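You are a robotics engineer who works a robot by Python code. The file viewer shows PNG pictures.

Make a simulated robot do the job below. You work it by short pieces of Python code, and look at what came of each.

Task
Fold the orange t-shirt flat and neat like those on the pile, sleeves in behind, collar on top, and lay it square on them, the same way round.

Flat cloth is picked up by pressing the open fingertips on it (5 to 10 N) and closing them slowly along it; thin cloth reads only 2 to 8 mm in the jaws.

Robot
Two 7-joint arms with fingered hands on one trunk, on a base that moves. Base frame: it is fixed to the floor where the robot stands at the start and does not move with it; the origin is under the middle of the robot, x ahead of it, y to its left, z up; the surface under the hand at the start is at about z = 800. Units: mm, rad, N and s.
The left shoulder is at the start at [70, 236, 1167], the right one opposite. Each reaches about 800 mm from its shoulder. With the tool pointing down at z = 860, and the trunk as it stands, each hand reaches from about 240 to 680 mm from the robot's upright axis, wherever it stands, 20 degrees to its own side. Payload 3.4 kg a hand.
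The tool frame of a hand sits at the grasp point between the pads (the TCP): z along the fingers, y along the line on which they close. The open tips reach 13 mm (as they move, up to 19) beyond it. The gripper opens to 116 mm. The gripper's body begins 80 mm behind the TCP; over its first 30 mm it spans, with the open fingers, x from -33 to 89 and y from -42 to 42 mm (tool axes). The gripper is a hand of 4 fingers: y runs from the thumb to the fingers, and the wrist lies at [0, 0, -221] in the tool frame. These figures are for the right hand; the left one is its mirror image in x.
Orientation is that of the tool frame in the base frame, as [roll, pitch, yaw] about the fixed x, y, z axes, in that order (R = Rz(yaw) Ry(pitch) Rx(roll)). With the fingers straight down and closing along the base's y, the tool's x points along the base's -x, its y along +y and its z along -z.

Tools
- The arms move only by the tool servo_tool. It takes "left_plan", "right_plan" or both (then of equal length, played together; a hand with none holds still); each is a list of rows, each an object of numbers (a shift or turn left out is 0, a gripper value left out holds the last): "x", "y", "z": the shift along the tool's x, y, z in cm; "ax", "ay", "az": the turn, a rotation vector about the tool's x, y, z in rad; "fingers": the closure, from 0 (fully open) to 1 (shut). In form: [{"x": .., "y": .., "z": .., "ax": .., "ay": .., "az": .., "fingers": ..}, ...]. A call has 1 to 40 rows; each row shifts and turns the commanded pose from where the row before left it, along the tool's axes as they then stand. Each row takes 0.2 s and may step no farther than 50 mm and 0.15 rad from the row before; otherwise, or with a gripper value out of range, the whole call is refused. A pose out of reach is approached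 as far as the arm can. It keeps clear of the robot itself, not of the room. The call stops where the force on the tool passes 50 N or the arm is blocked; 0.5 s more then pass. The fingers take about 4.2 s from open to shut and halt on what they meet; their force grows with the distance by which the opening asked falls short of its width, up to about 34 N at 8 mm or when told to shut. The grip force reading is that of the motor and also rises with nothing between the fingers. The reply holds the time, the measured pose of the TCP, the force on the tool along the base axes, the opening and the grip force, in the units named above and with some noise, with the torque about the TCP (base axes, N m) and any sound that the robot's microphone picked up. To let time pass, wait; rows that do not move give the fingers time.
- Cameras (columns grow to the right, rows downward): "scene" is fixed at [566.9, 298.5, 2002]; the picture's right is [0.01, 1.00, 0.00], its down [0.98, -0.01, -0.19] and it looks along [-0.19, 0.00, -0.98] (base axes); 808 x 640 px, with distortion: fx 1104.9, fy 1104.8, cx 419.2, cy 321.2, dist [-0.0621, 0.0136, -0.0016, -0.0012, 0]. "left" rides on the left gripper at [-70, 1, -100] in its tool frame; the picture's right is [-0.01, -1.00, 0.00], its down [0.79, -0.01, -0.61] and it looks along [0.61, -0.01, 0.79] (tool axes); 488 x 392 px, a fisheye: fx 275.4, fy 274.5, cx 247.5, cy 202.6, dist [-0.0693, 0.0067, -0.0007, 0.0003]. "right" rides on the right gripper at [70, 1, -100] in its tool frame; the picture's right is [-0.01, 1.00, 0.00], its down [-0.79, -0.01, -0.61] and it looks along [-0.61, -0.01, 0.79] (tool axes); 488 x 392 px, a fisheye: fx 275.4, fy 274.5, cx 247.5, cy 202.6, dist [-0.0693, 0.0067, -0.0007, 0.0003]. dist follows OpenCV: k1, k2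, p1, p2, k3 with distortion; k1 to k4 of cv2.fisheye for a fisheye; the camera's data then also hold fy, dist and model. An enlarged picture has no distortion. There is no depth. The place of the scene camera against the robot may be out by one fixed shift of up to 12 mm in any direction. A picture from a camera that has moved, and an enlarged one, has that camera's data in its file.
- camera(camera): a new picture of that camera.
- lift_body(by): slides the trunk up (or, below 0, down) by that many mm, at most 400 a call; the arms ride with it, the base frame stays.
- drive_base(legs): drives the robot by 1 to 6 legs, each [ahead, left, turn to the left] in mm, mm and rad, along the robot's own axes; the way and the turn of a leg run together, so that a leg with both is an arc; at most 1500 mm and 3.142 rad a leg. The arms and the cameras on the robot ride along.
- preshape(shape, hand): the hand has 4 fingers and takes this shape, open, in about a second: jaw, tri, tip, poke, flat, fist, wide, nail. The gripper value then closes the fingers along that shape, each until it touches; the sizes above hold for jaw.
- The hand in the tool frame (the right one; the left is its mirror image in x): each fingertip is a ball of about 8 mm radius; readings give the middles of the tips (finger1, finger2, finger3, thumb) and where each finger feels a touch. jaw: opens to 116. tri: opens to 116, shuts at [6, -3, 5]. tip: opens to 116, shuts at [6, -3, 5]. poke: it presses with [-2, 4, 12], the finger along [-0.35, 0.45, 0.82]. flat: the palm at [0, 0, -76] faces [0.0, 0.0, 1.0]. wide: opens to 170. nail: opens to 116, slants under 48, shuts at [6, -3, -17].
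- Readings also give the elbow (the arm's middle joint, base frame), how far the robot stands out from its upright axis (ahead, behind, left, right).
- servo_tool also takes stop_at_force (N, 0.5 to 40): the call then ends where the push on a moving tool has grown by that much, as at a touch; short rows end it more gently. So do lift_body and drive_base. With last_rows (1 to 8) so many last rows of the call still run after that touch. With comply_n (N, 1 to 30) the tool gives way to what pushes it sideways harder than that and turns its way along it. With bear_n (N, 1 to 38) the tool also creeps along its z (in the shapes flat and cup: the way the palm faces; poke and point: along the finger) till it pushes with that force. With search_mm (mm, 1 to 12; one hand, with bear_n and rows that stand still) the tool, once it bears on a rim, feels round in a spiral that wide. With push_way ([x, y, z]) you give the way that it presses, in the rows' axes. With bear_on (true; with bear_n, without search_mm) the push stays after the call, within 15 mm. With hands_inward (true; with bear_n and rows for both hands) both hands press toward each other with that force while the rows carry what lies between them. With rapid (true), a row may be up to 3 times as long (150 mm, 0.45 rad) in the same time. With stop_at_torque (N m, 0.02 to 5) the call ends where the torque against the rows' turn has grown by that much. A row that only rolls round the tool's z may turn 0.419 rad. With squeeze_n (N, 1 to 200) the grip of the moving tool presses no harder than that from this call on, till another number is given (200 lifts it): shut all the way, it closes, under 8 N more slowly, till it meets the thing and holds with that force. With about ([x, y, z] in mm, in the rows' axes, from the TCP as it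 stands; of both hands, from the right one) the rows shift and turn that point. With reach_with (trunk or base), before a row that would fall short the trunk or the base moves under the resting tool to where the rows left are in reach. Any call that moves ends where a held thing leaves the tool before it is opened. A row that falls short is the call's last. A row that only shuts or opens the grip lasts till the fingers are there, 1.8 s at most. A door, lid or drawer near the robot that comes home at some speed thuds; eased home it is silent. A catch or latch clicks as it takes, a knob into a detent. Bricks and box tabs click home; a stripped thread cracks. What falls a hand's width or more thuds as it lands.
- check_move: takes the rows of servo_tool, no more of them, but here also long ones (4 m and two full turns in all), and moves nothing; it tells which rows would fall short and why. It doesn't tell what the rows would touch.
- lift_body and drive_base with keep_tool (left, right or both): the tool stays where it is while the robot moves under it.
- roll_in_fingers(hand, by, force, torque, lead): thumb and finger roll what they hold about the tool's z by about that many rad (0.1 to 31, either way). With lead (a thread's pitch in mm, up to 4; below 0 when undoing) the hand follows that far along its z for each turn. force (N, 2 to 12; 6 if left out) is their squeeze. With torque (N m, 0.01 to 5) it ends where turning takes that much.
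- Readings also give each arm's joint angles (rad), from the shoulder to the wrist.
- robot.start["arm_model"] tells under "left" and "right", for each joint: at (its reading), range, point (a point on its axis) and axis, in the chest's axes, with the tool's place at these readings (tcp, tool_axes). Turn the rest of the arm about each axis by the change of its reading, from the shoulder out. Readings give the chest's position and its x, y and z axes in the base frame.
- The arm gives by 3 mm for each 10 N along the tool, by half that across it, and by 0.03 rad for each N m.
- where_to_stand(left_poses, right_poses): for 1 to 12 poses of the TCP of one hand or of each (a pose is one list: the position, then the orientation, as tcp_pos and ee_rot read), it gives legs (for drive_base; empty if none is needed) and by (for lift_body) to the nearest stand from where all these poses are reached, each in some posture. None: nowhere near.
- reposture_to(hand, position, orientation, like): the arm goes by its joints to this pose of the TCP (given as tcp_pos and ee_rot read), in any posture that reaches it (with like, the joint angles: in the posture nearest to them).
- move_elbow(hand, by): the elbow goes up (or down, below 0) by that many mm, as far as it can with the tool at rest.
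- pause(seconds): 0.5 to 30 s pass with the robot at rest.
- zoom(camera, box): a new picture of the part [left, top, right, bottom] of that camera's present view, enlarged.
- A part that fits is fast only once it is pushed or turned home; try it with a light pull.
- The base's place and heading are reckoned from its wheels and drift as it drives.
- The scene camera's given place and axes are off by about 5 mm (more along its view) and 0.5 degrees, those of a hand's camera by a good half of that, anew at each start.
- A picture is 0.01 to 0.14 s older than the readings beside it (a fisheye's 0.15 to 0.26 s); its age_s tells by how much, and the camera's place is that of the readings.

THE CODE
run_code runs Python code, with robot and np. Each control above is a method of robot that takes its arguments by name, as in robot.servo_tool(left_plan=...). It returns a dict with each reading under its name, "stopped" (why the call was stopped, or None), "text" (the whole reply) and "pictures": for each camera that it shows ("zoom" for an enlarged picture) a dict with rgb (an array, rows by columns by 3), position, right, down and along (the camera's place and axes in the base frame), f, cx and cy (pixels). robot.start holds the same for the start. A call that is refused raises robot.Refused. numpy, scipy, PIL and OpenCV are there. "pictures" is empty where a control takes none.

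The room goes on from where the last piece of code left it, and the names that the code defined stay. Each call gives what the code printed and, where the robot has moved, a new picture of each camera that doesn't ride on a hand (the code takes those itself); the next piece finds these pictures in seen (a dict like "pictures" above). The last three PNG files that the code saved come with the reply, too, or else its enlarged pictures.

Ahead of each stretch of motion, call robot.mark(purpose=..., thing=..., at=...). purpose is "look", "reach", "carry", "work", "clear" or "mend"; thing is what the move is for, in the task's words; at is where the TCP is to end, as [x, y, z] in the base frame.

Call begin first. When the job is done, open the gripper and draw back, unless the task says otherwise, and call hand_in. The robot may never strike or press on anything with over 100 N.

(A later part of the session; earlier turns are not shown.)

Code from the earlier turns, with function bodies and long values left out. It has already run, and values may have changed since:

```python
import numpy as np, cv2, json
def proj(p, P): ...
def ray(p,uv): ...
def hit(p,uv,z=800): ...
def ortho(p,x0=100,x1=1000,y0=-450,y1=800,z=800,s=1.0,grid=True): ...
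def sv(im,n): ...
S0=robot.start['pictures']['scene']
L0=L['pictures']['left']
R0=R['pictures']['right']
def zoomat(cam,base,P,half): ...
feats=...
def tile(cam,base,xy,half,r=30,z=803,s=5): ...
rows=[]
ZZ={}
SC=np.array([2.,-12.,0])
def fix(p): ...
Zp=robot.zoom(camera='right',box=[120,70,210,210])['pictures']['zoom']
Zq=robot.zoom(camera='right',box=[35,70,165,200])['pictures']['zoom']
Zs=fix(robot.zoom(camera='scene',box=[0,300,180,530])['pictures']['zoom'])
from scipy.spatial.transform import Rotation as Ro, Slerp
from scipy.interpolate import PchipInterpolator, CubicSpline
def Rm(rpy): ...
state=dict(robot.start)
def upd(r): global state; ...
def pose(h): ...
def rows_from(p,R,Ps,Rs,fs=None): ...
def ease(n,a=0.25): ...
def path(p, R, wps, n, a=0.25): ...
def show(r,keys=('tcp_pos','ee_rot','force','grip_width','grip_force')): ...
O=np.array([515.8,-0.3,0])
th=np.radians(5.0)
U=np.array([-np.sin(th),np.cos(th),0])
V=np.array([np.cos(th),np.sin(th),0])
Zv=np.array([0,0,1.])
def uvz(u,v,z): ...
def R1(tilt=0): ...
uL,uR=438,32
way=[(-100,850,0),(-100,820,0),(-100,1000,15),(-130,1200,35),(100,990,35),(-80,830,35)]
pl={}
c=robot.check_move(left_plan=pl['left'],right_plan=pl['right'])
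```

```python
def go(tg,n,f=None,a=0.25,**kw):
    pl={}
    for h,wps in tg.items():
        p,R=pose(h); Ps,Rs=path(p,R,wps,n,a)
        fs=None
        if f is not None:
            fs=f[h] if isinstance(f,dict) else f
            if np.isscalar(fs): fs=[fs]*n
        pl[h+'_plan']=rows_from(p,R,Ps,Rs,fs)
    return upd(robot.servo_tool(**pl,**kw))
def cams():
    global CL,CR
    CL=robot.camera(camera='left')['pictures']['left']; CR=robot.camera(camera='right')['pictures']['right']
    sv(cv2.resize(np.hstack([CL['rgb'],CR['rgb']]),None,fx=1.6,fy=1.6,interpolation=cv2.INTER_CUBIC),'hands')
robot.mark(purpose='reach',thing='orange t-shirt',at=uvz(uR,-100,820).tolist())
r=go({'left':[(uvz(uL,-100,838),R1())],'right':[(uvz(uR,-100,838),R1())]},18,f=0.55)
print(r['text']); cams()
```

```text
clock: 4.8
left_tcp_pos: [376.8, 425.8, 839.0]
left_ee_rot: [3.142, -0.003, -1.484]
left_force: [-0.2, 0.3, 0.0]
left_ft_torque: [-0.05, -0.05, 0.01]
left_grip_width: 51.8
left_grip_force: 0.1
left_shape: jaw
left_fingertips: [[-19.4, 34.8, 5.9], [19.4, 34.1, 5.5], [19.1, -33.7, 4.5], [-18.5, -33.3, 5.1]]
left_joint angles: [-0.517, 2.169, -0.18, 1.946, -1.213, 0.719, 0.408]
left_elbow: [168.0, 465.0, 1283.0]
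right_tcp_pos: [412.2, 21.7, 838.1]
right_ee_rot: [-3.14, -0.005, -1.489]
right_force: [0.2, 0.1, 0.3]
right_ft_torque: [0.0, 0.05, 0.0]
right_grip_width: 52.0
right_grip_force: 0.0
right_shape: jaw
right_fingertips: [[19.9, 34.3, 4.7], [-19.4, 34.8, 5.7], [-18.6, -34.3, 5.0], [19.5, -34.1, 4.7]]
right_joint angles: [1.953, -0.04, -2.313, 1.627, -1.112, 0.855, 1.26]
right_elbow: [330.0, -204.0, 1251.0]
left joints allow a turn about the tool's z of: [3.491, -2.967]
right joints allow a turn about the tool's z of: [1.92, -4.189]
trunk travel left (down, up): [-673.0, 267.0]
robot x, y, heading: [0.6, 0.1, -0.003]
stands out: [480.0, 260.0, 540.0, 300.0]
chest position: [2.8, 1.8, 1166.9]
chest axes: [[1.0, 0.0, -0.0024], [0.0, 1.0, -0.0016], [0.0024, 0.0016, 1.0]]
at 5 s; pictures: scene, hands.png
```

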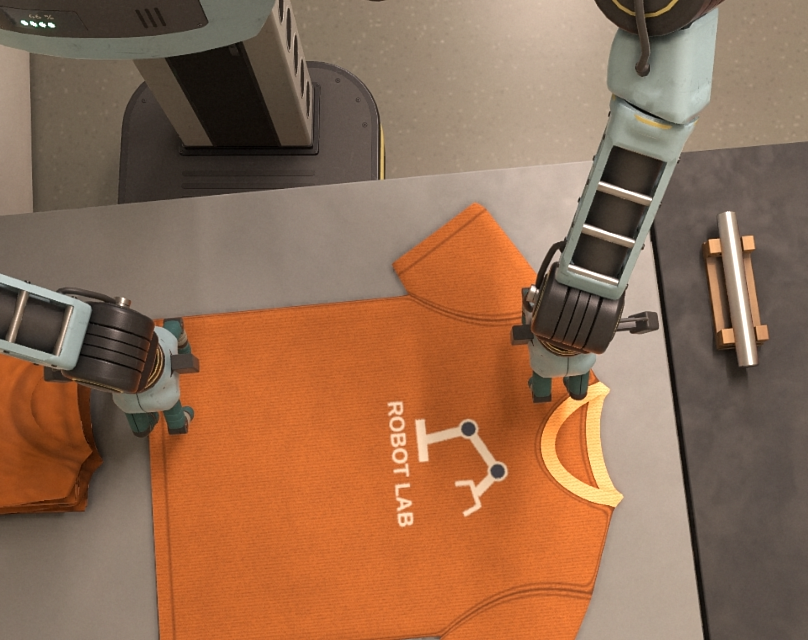

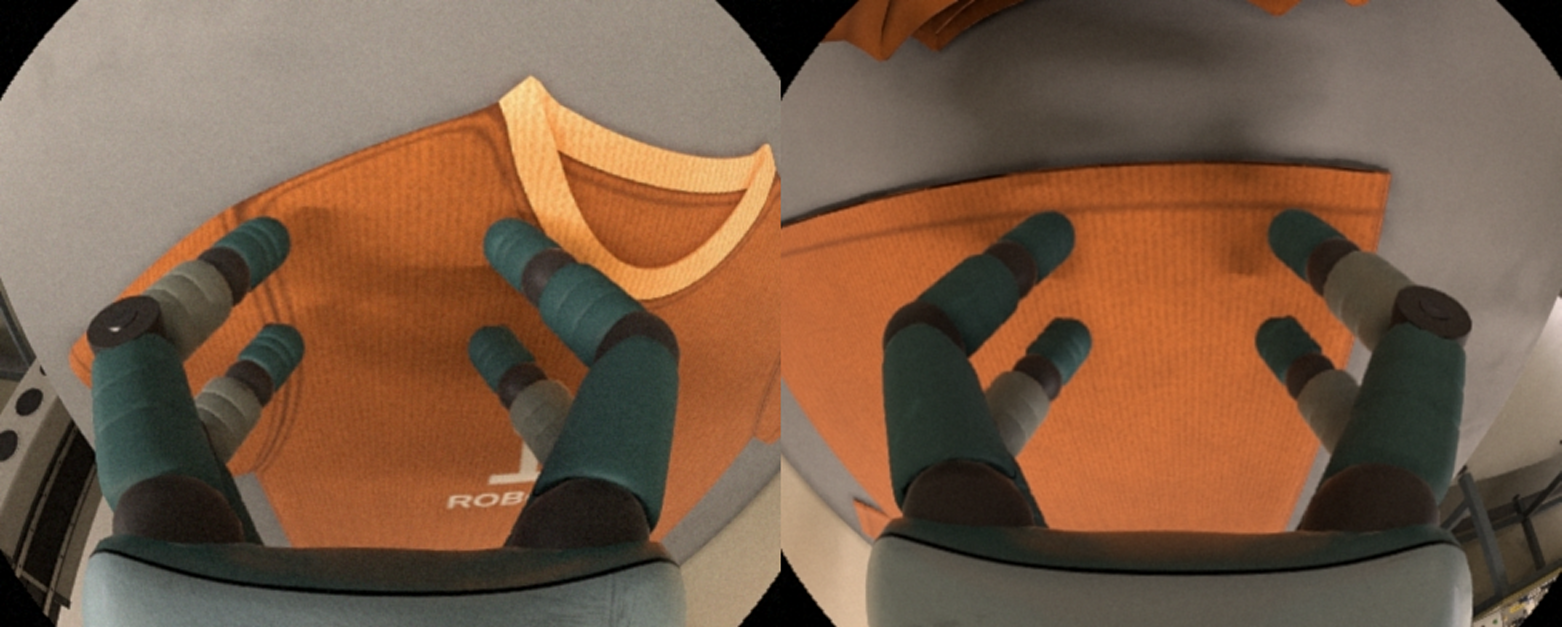

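```python
def tips(h):
    p,R=pose(h); return np.array(state[h+'_fingertips'])@R.T+p
def mark_pts(im,P,x0,y0,s,c=(255,0,0),r=8):
    for q in P: cv2.circle(im,(int((q[1]-y0)*s),int((q[0]-x0)*s)),int(r*s),c,1)
a=ortho(CL,280,560,330,540,z=803,s=3); mark_pts(a,tips('left'),280,330,3,(0,0,255))
b=ortho(CR,280,560,-60,150,z=803,s=3); mark_pts(b,tips('right'),280,-60,3,(0,0,255))
sv(np.hstack([b,a]),'a')
```

```text
at 5 s; pictures: a.png
```

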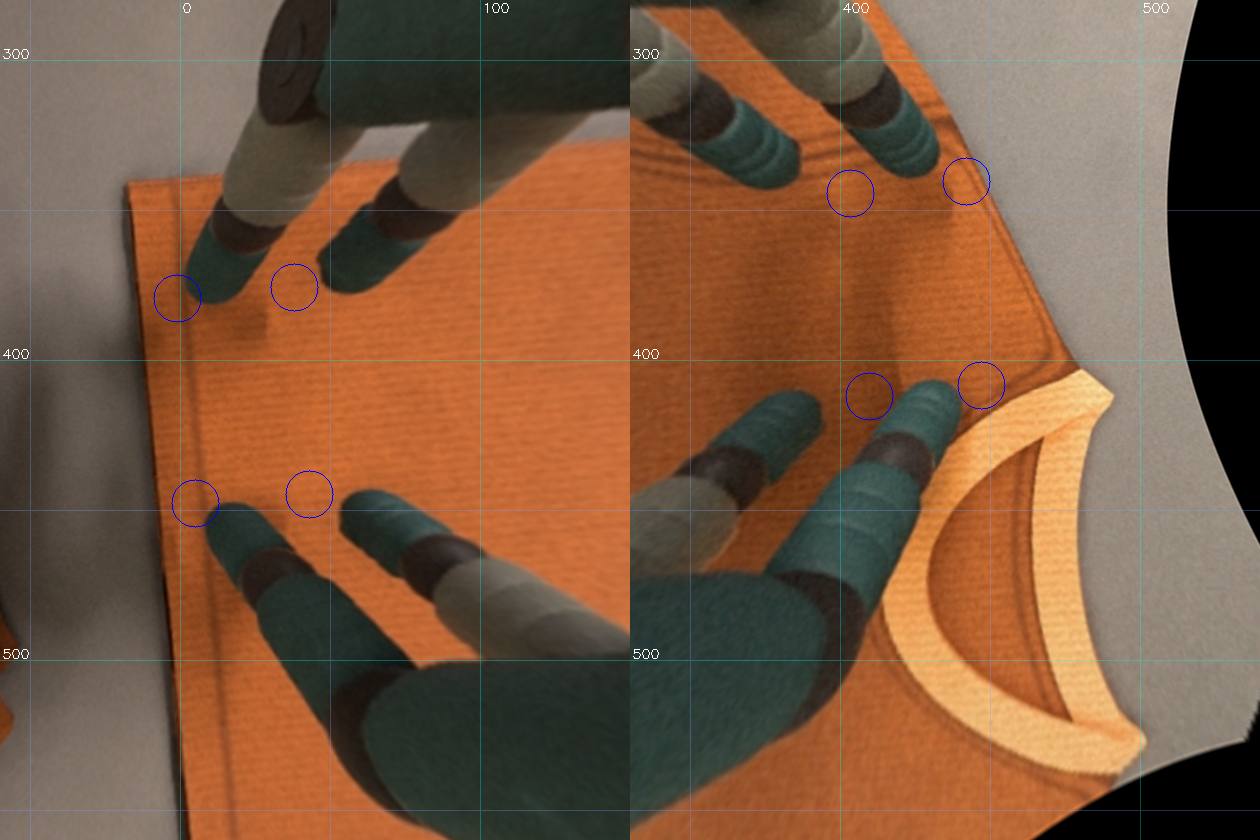

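```python
uL=434
pl={}
for h,u in(('left',uL),('right',uR)):
    p,R=pose(h); q=uvz(u,-100,p[2]); 
    Ps=[p+(q-p)*s for s in (0.4,0.8,1)]; Rs=[R1()]*3
    pl[h+'_plan']=rows_from(p,R,Ps,Rs)+[dict(x=0) for _ in range(9)]
r=upd(robot.servo_tool(**pl,bear_n=7))
print(r['text']); cams()
```

```text
clock: 7.7
left_tcp_pos: [377.4, 423.4, 815.6]
left_ee_rot: [-3.142, 0.005, -1.483]
left_force: [0.3, 0.4, 1.6]
left_mean force: [0.18, 0.07, 0.21]
left_ft_torque: [-0.02, 0.0, 0.02]
left_grip_width: 51.8
left_grip_force: 0.2
left_shape: jaw
left_fingertips: [[-19.4, 34.8, 5.9], [19.4, 34.1, 5.5], [19.1, -33.7, 4.5], [-18.5, -33.3, 5.1]]
left_joint angles: [-0.644, 2.173, -0.119, 1.915, -1.253, 0.665, 0.452]
left_elbow: [184.0, 463.0, 1272.0]
right_tcp_pos: [413.3, 23.2, 815.1]
right_ee_rot: [-3.138, 0.002, -1.48]
right_force: [-0.2, -1.0, 7.1]
right_mean force: [0.14, -0.07, 1.06]
right_ft_torque: [-0.01, -0.02, 0.01]
right_grip_width: 52.2
right_grip_force: 0.1
right_shape: jaw
right_fingertips: [[19.9, 34.3, 4.7], [-19.4, 34.8, 5.7], [-18.6, -34.3, 5.0], [19.5, -34.1, 4.7]]
right_joint angles: [1.895, -0.065, -2.342, 1.585, -1.14, 0.819, 1.257]
right_elbow: [334.0, -198.0, 1235.0]
left joints allow a turn about the tool's z of: [3.491, -2.967]
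right joints allow a turn about the tool's z of: [1.92, -4.189]
trunk travel left (down, up): [-673.0, 267.0]
robot x, y, heading: [0.6, 0.1, -0.003]
stands out: [480.0, 260.0, 540.0, 300.0]
chest position: [2.0, 1.5, 1167.0]
chest axes: [[1.0, -0.0001, -0.0017], [0.0001, 1.0, -0.0013], [0.0017, 0.0013, 1.0]]
at 8 s; pictures: scene, hands.png
```

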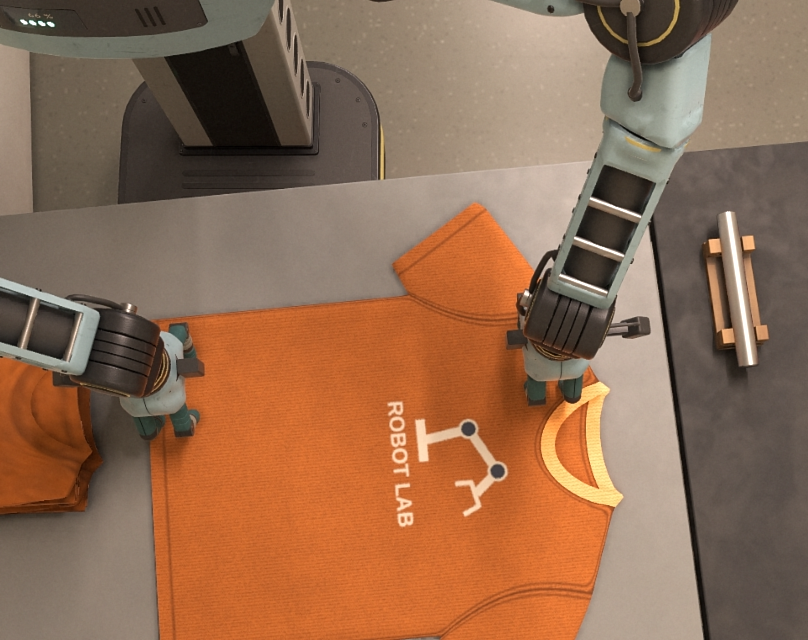

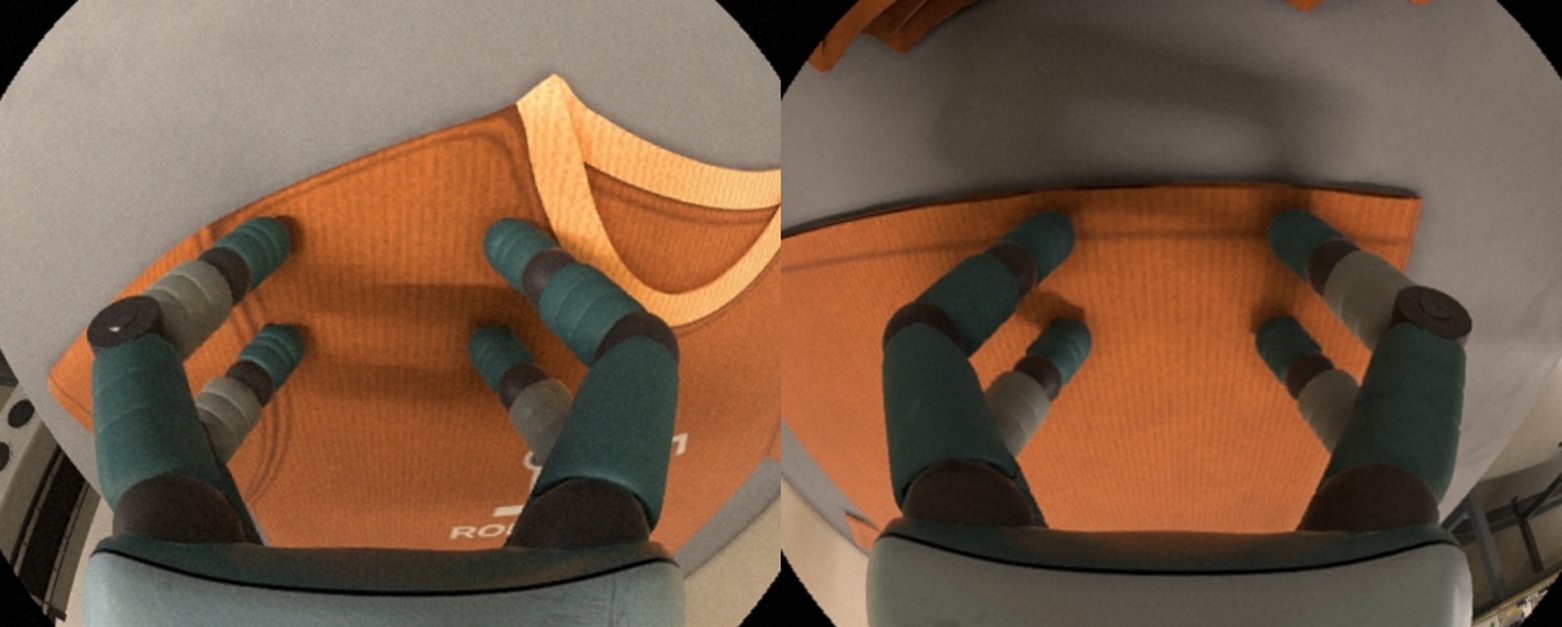

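```python
fs=[0.55]*4+list(np.linspace(0.58,1.0,14))+[1.0]*3
plan=[dict(fingers=float(f)) for f in fs]
r=upd(robot.servo_tool(left_plan=plan,right_plan=plan,bear_n=7))
print(r['text']); cams()
```

```text
clock: 16.4
left_tcp_pos: [377.9, 423.5, 813.7]
left_ee_rot: [-3.142, 0.003, -1.483]
left_force: [-0.3, -0.1, 7.9]
left_mean force: [0.02, 0.4, 6.33]
left_ft_torque: [-0.16, -0.05, 0.0]
left_grip_width: 10.9
left_grip_force: 34.1
left_shape: jaw
left_fingertips: [[-19.6, 5.9, 2.1], [18.2, 7.9, 2.8], [19.6, -8.9, 3.5], [-19.2, -9.6, 3.0]]
left_joint angles: [-0.654, 2.168, -0.11, 1.908, -1.253, 0.663, 0.449]
left_elbow: [185.0, 464.0, 1269.0]
right_tcp_pos: [413.2, 23.2, 813.9]
right_ee_rot: [-3.138, 0.005, -1.478]
right_force: [0.4, 1.4, 6.6]
right_mean force: [0.24, 0.24, 6.58]
right_ft_torque: [-0.08, -0.05, 0.0]
right_grip_width: 11.1
right_grip_force: 33.9
right_shape: jaw
right_fingertips: [[18.4, 7.0, 2.1], [-19.1, 9.7, 2.4], [-18.7, -8.6, 1.6], [18.6, -9.5, 3.3]]
right_joint angles: [1.892, -0.065, -2.342, 1.583, -1.143, 0.815, 1.255]
right_elbow: [334.0, -198.0, 1234.0]
left joints allow a turn about the tool's z of: [3.491, -2.967]
right joints allow a turn about the tool's z of: [1.92, -4.189]
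trunk travel left (down, up): [-673.0, 267.0]
robot x, y, heading: [0.6, 0.1, -0.003]
stands out: [470.0, 260.0, 540.0, 300.0]
chest position: [1.7, 1.2, 1166.9]
chest axes: [[1.0, 0.0, -0.0014], [0.0, 1.0, -0.001], [0.0014, 0.001, 1.0]]
at 16 s; pictures: scene, hands.png
```

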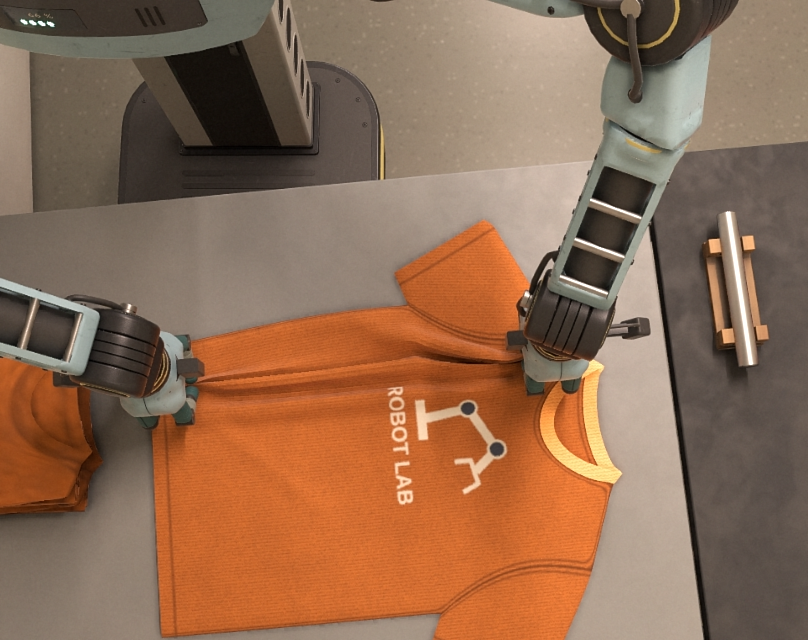

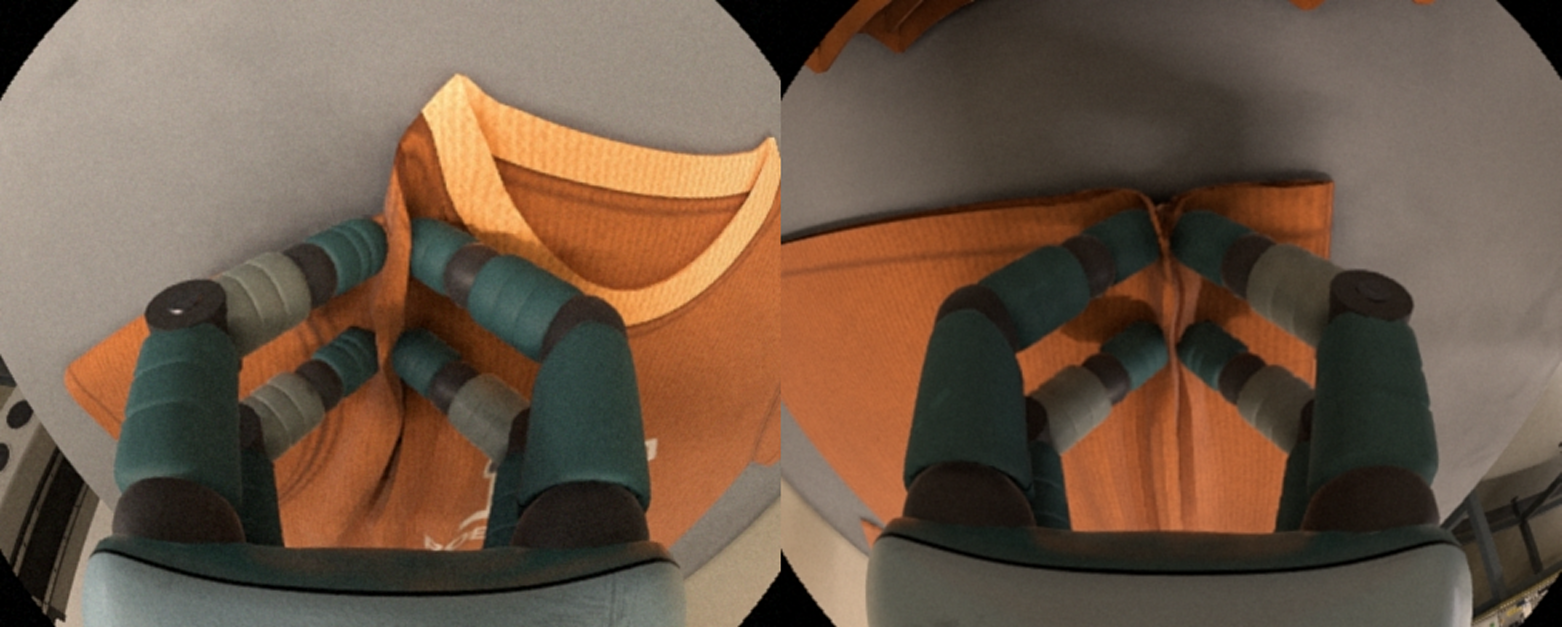

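```python
def zz(cam,box,name=None,k=1.5):
    Z=robot.zoom(camera=cam,box=box)['pictures']['zoom']
    im=cv2.resize(Z['rgb'],None,fx=k,fy=k,interpolation=cv2.INTER_CUBIC)
    if name: sv(im,name)
    return Z,im
_,a=zz('right',[195,95,285,185]); _,b=zz('left',[190,60,330,200])
a=np.clip(255*(a/255.)**0.6,0,255).astype(np.uint8)
sv(np.hstack([a,b]),'a')
sv(ortho(fix(seen['scene']),150,700,-100,600,z=803,s=1.6),'b')
```

```text
at 16 s; pictures: a.png, b.png
```

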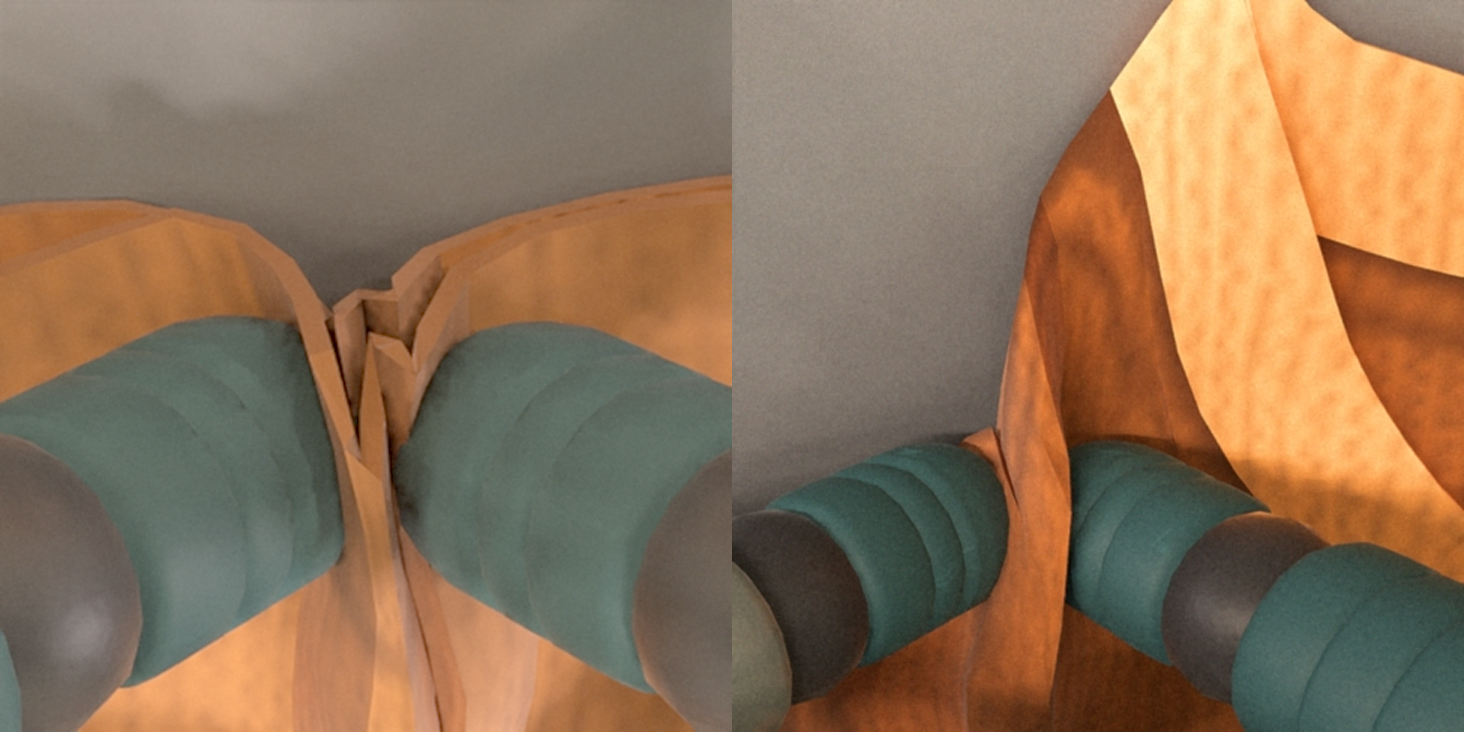

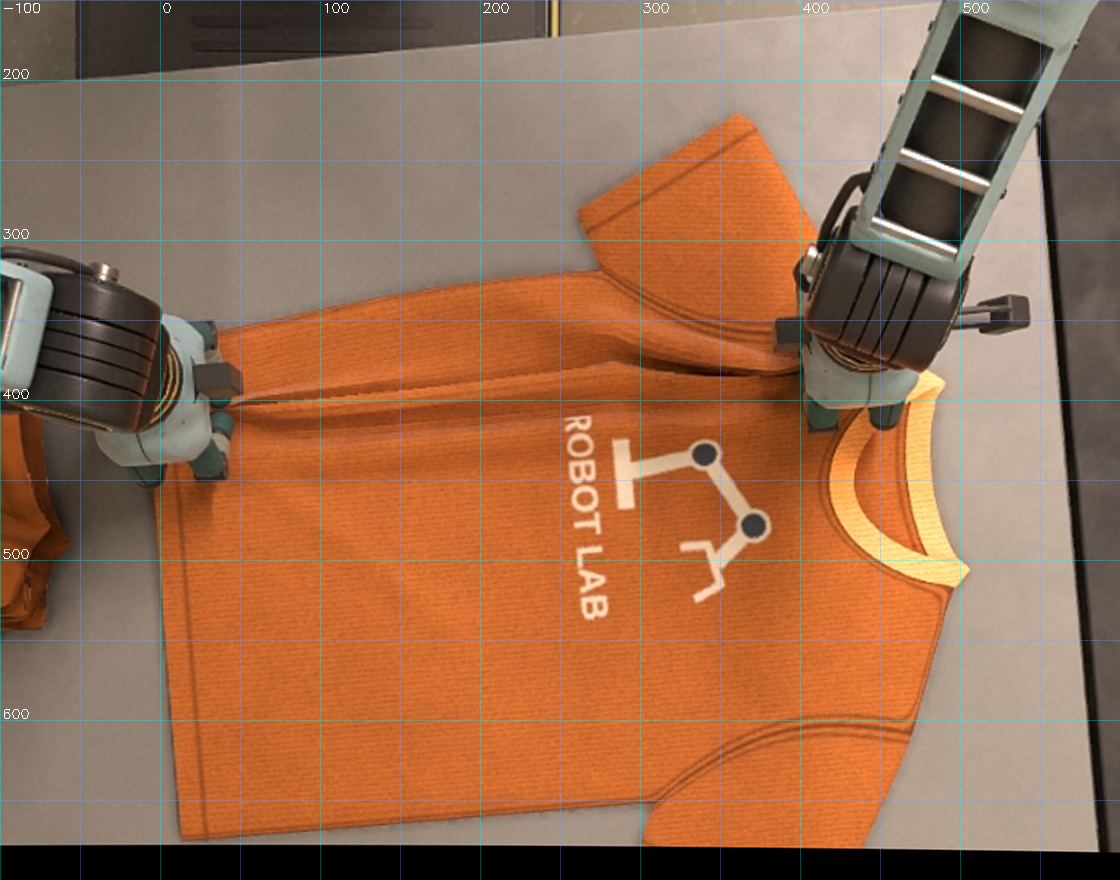

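```python
uL2,uR2=437,31
D=np.radians
way=[(-100,900,0),(-110,1000,10),(-160,1200,28),(-60,1110,30),(85,988,30),(-105,830,30)]
pl={}
for h,u in(('left',uL2),('right',uR2)):
    p,R=pose(h)
    pl[h]=rows_from(p,R,[uvz(u,v,z) for v,z,t in way],[R1(D(t)) for v,z,t in way])
c=robot.check_move(left_plan=pl['left'],right_plan=pl['right']); print(c['text'])
def both(way,n,**kw):
    return go({h:[(uvz(u,v,z),R1(D(t))) for v,z,t in way] for h,u in(('left',uL2),('right',uR2))},n,**kw)
if c['text'].startswith('every row'):
    robot.mark(purpose='work',thing='orange t-shirt',at=uvz(uR2,-160,1200).tolist())
    r=both(way[:3],24); print(r['text']); cams()
```

```text
every row is in reach
left fingertips at the last pose, as now bent (base frame): [[367.0, 445.0, 822.0], [370.0, 407.0, 820.0], [384.0, 408.0, 829.0], [382.0, 446.0, 829.0]]
right fingertips at the last pose, as now bent (base frame): [[405.0, 2.0, 822.0], [400.0, 40.0, 821.0], [415.0, 41.0, 829.0], [420.0, 3.0, 829.0]]
clock: 21.6
left_tcp_pos: [318.3, 421.8, 1197.4]
left_ee_rot: [-2.656, -0.002, -1.482]
left_force: [1.2, -0.4, -1.3]
left_ft_torque: [-0.01, 0.16, 0.01]
left_grip_width: 10.9
left_grip_force: 33.9
left_shape: jaw
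left_fingertips: [[-18.9, 5.9, 0.8], [19.1, 6.1, 3.2], [19.6, -8.9, 3.5], [-19.2, -9.6, 3.0]]
left_joint angles: [1.023, 2.316, -0.424, 2.169, -0.962, 1.421, 0.272]
left_elbow: [-67.0, 445.0, 1281.0]
right_tcp_pos: [355.6, 17.2, 1197.3]
right_ee_rot: [-2.66, 0.0, -1.48]
right_force: [0.2, 0.2, -0.7]
right_ft_torque: [0.04, 0.04, 0.0]
right_grip_width: 11.1
right_grip_force: 34.1
right_shape: jaw
right_fingertips: [[18.7, 7.4, 1.1], [-19.6, 8.4, 3.1], [-19.1, -7.7, 4.0], [18.3, -9.7, 3.4]]
right_joint angles: [2.663, 0.314, -1.747, 1.92, -1.011, 1.37, 1.428]
right_elbow: [198.0, -294.0, 1403.0]
left joints allow a turn about the tool's z of: [3.491, -2.793]
right joints allow a turn about the tool's z of: [1.745, -4.538]
trunk travel left (down, up): [-673.0, 267.0]
robot x, y, heading: [0.6, 0.1, -0.003]
stands out: [390.0, 260.0, 520.0, 350.0]
chest position: [1.2, 1.5, 1166.5]
chest axes: [[1.0, 0.0, -0.0011], [0.0, 1.0, -0.0013], [0.0011, 0.0013, 1.0]]
at 22 s; pictures: scene, hands.png
```

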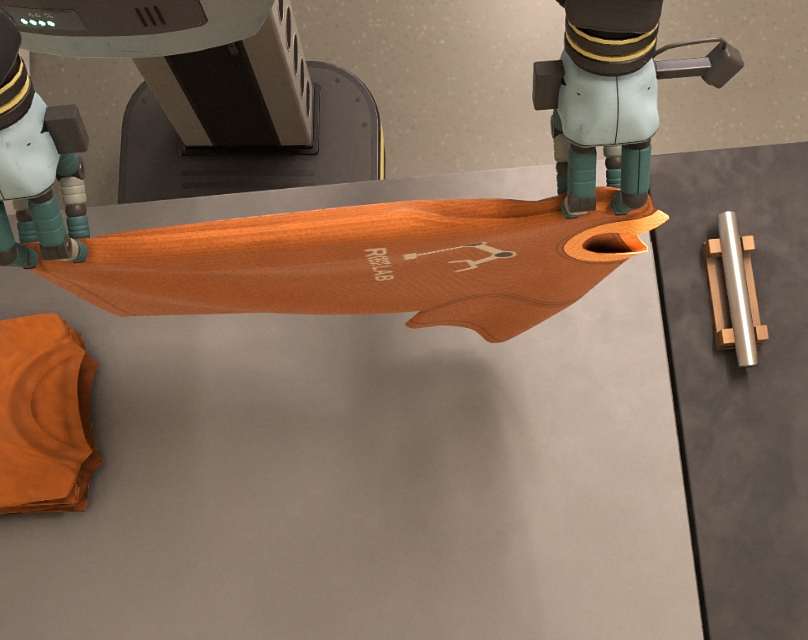

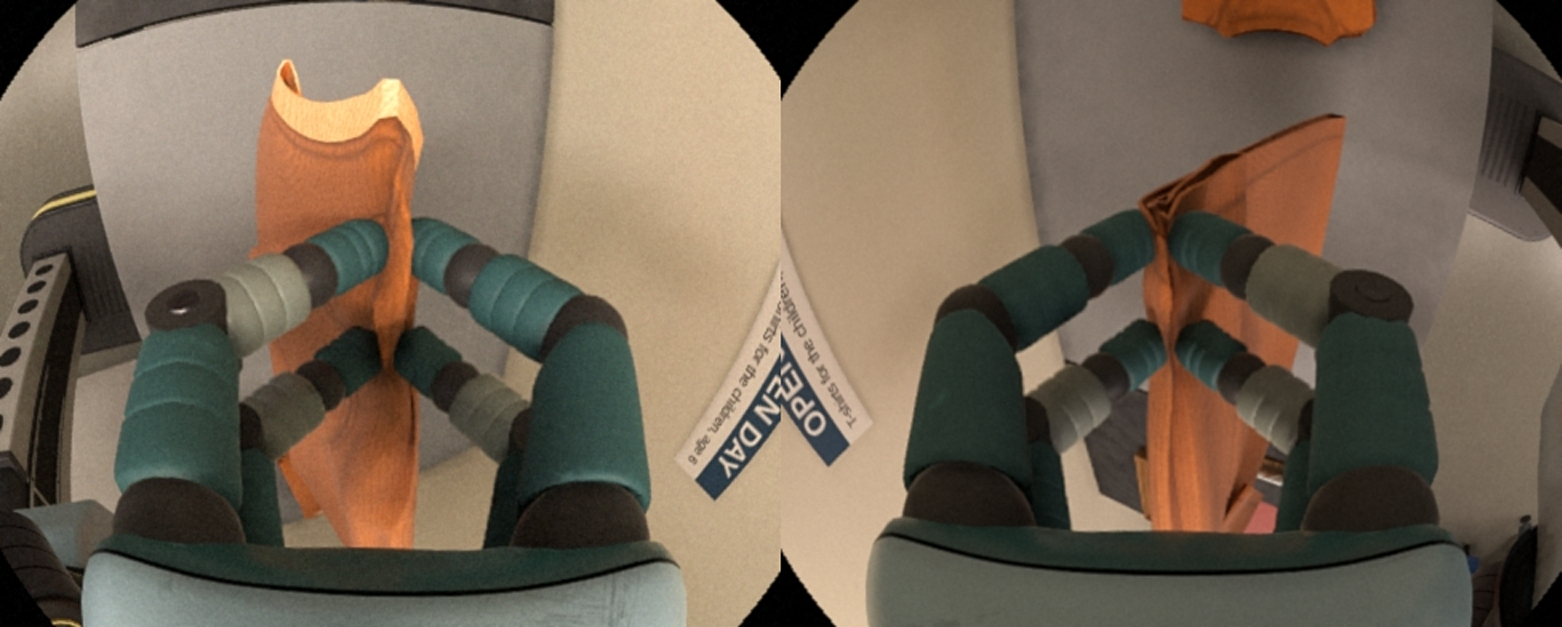

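```python
def tri(obs):
    A=np.zeros((3,3));b=np.zeros(3);L=[]
    for p,uv in obs:
        d=ray(p,uv)[0]; d/=np.linalg.norm(d); M=np.eye(3)-np.outer(d,d); A+=M; b+=M@p['position']; L.append((M,p['position']))
    X=np.linalg.solve(A,b); return X.round(1),[round(float(np.linalg.norm(M@(X-c))),1) for M,c in L]
def touv(P): P=np.array(P,float)-O; return np.array([P@U,P@V,P[...,2]]).T.round(1)
S=fix(seen['scene'])
X,e=tri([(S,(122,316)),(CR,(350,73))]); print('far hem corner',X,e,touv(X))
for z in (800,820,840): print(z,touv(hit(S,[(497,342),(406,324)],z)))
Za,a=zz('scene',[360,170,680,370],'a',1.3)
Zb,b=zz('left',[130,20,290,180]); Zc,c=zz('left',[140,200,290,350]); sv(np.hstack([b,c]),'b')
Zd,d=zz('right',[200,50,370,220]); Ze,e=zz('right',[200,200,350,350]); sv(np.hstack([d,e]),'c')
```

```text
far hem corner [352.4  -6.1 928.5] [2.3, 2.3] [   8.5 -163.3  928.5]
800 [[ 386.3 -122.1  800. ]
 [ 288.1 -151.7  800. ]]
820 [[ 384.5 -118.7  820. ]
 [ 288.  -147.9  820. ]]
840 [[ 382.8 -115.4  840. ]
 [ 287.8 -144.   840. ]]
at 22 s; pictures: a.png, b.png, c.png
```

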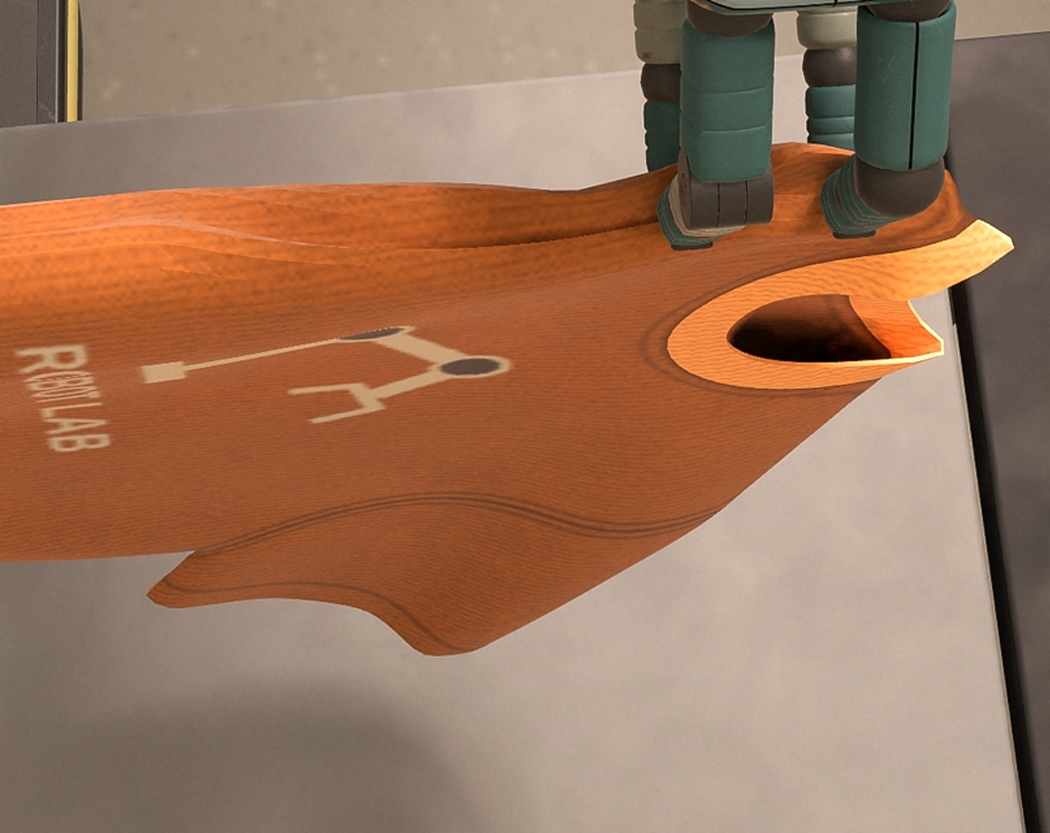

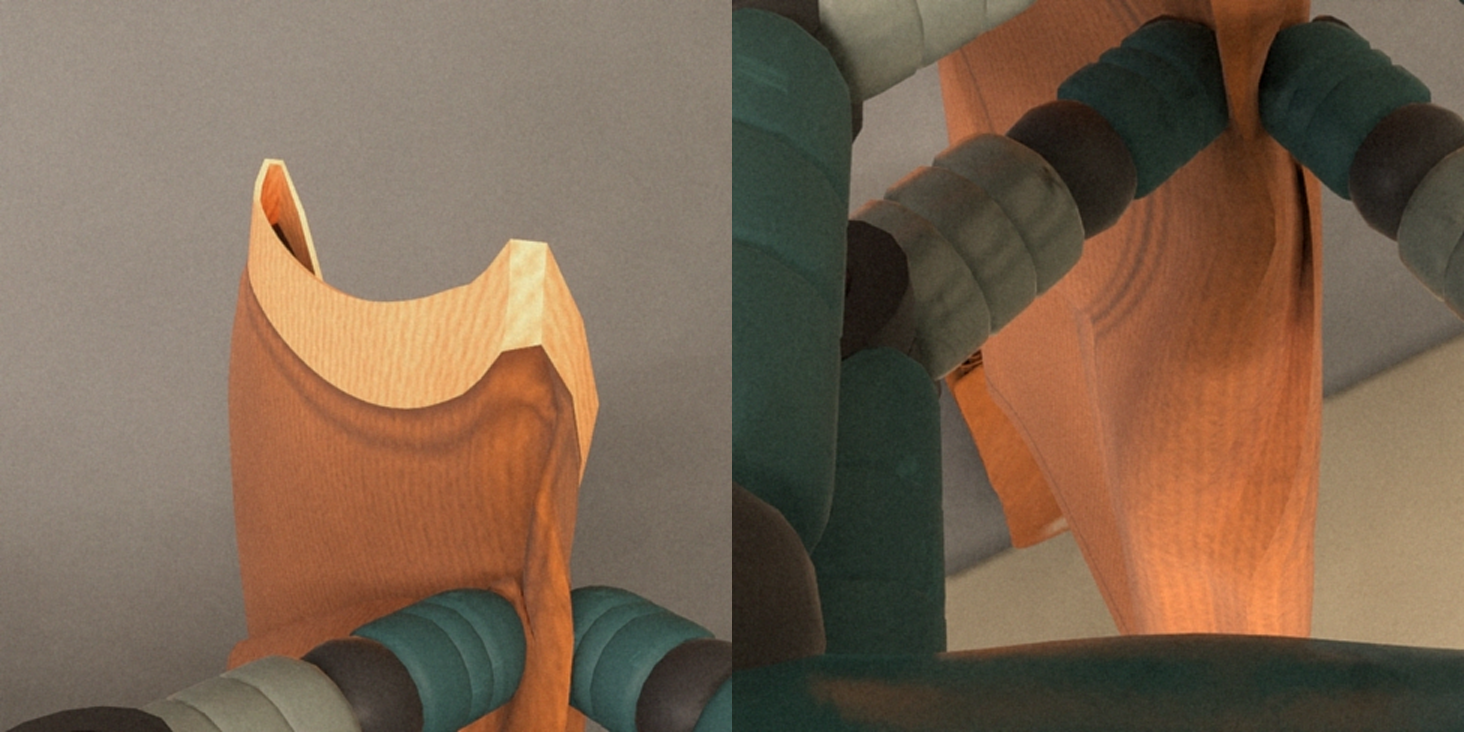

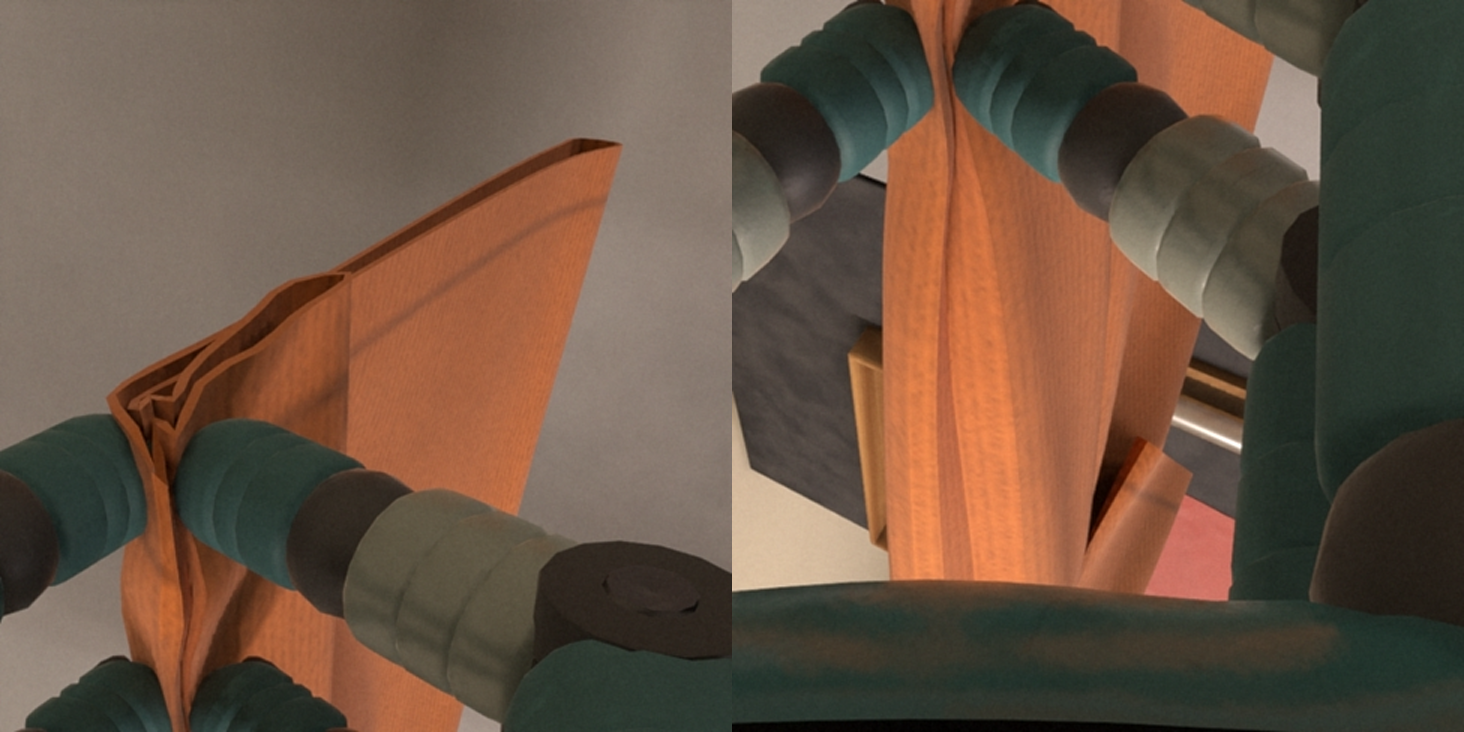

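```python
way=[(-132,1172,28),(-68,1148,29),(5,1080,30),(115,994,30)]
pl={}
for h,u in(('left',uL2),('right',uR2)):
    p,R=pose(h); Ps,Rs=path(p,R,[(uvz(u,v,z),R1(D(t))) for v,z,t in way],24,0.2)
    pl[h]=rows_from(p,R,Ps,Rs)
c=robot.check_move(left_plan=pl['left'],right_plan=pl['right']); print(c['text'])
if c['text'].startswith('every row'):
    robot.mark(purpose='work',thing='orange t-shirt',at=uvz(uR2,115,994).tolist())
    r=both(way,24,a=0.2); show(r); cams()
```

```text
every row is in reach
left fingertips at the last pose, as now bent (base frame): [[587.0, 463.0, 991.0], [590.0, 426.0, 989.0], [604.0, 427.0, 997.0], [602.0, 465.0, 997.0]]
right fingertips at the last pose, as now bent (base frame): [[624.0, 20.0, 990.0], [621.0, 58.0, 989.0], [635.0, 59.0, 996.0], [640.0, 22.0, 997.0]]
t 27.1 stopped None
left {'tcp_pos': [593.8, 444.8, 994.8], 'ee_rot': [-2.618, -0.003, -1.484], 'force': [1.4, -0.3, -0.6], 'grip_width': 10.9, 'grip_force': 34.2}
right {'tcp_pos': [628.7, 40.4, 994.2], 'ee_rot': [-2.616, 0.003, -1.489], 'force': [0.1, -0.3, -0.3], 'grip_width': 11.2, 'grip_force': 34.1}
at 27 s; pictures: scene, hands.png
```

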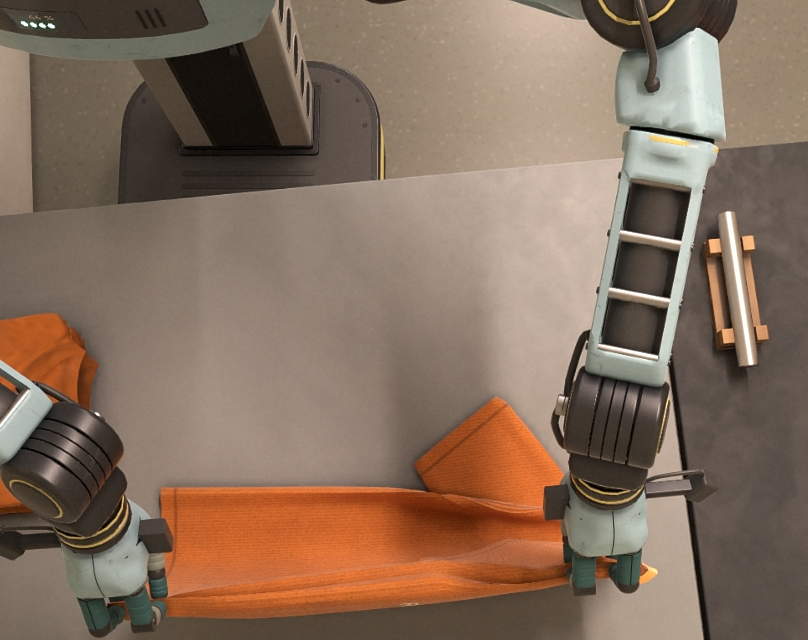

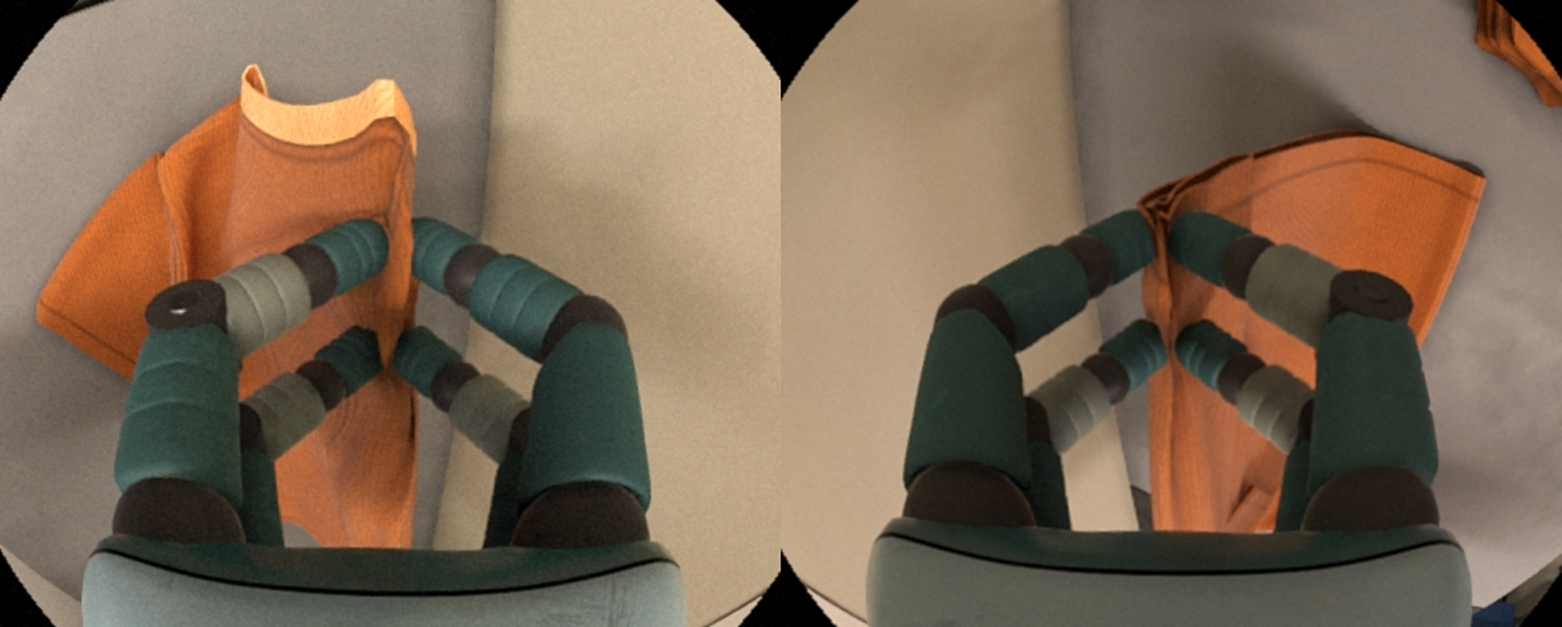

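```python
def orthouv(p,u0=-60,u1=560,v0=-200,v1=170,z=803,s=2.0,grid=True):
    us=np.arange(u0,u1,1/s); vs=np.arange(v0,v1,1/s)
    VV,UU=np.meshgrid(vs,us,indexing='ij')
    P=O+UU[...,None]*U+VV[...,None]*V+z*Zv
    uv=proj(p,P).astype(np.float32)
    im=np.ascontiguousarray(cv2.remap(p['rgb'],uv[...,0],uv[...,1],cv2.INTER_CUBIC))
    if grid:
        o=im.copy()
        for x in range(int(np.ceil(v0/50)*50),v1,50):
            r=int((x-v0)*s); cv2.line(o,(0,r),(im.shape[1],r),(0,255,255),1)
        for y in range(int(np.ceil(u0/50)*50),u1,50):
            c=int((y-u0)*s); cv2.line(o,(c,0),(c,im.shape[0]),(0,255,255),1)
        im=cv2.addWeighted(im,0.75,o,0.25,0)
        for x in range(int(np.ceil(v0/50)*50),v1,50): cv2.putText(im,str(x),(2,int((x-v0)*s)-2),0,0.45,(255,255,255),1)
        for y in range(int(np.ceil(u0/50)*50),u1,50): cv2.putText(im,str(y),(int((y-u0)*s)+2,12),0,0.45,(255,255,255),1)
    return im
S=fix(seen['scene']); sv(orthouv(S),'a')
Za,a=zz('scene',[370,390,660,630],'b',1.3)
Zb,b=zz('left',[15,30,215,250]); Zd,d=zz('right',[250,60,460,260]); sv(np.hstack([b,d]),'c')
```

```text
at 27 s; pictures: a.png, b.png, c.png
```

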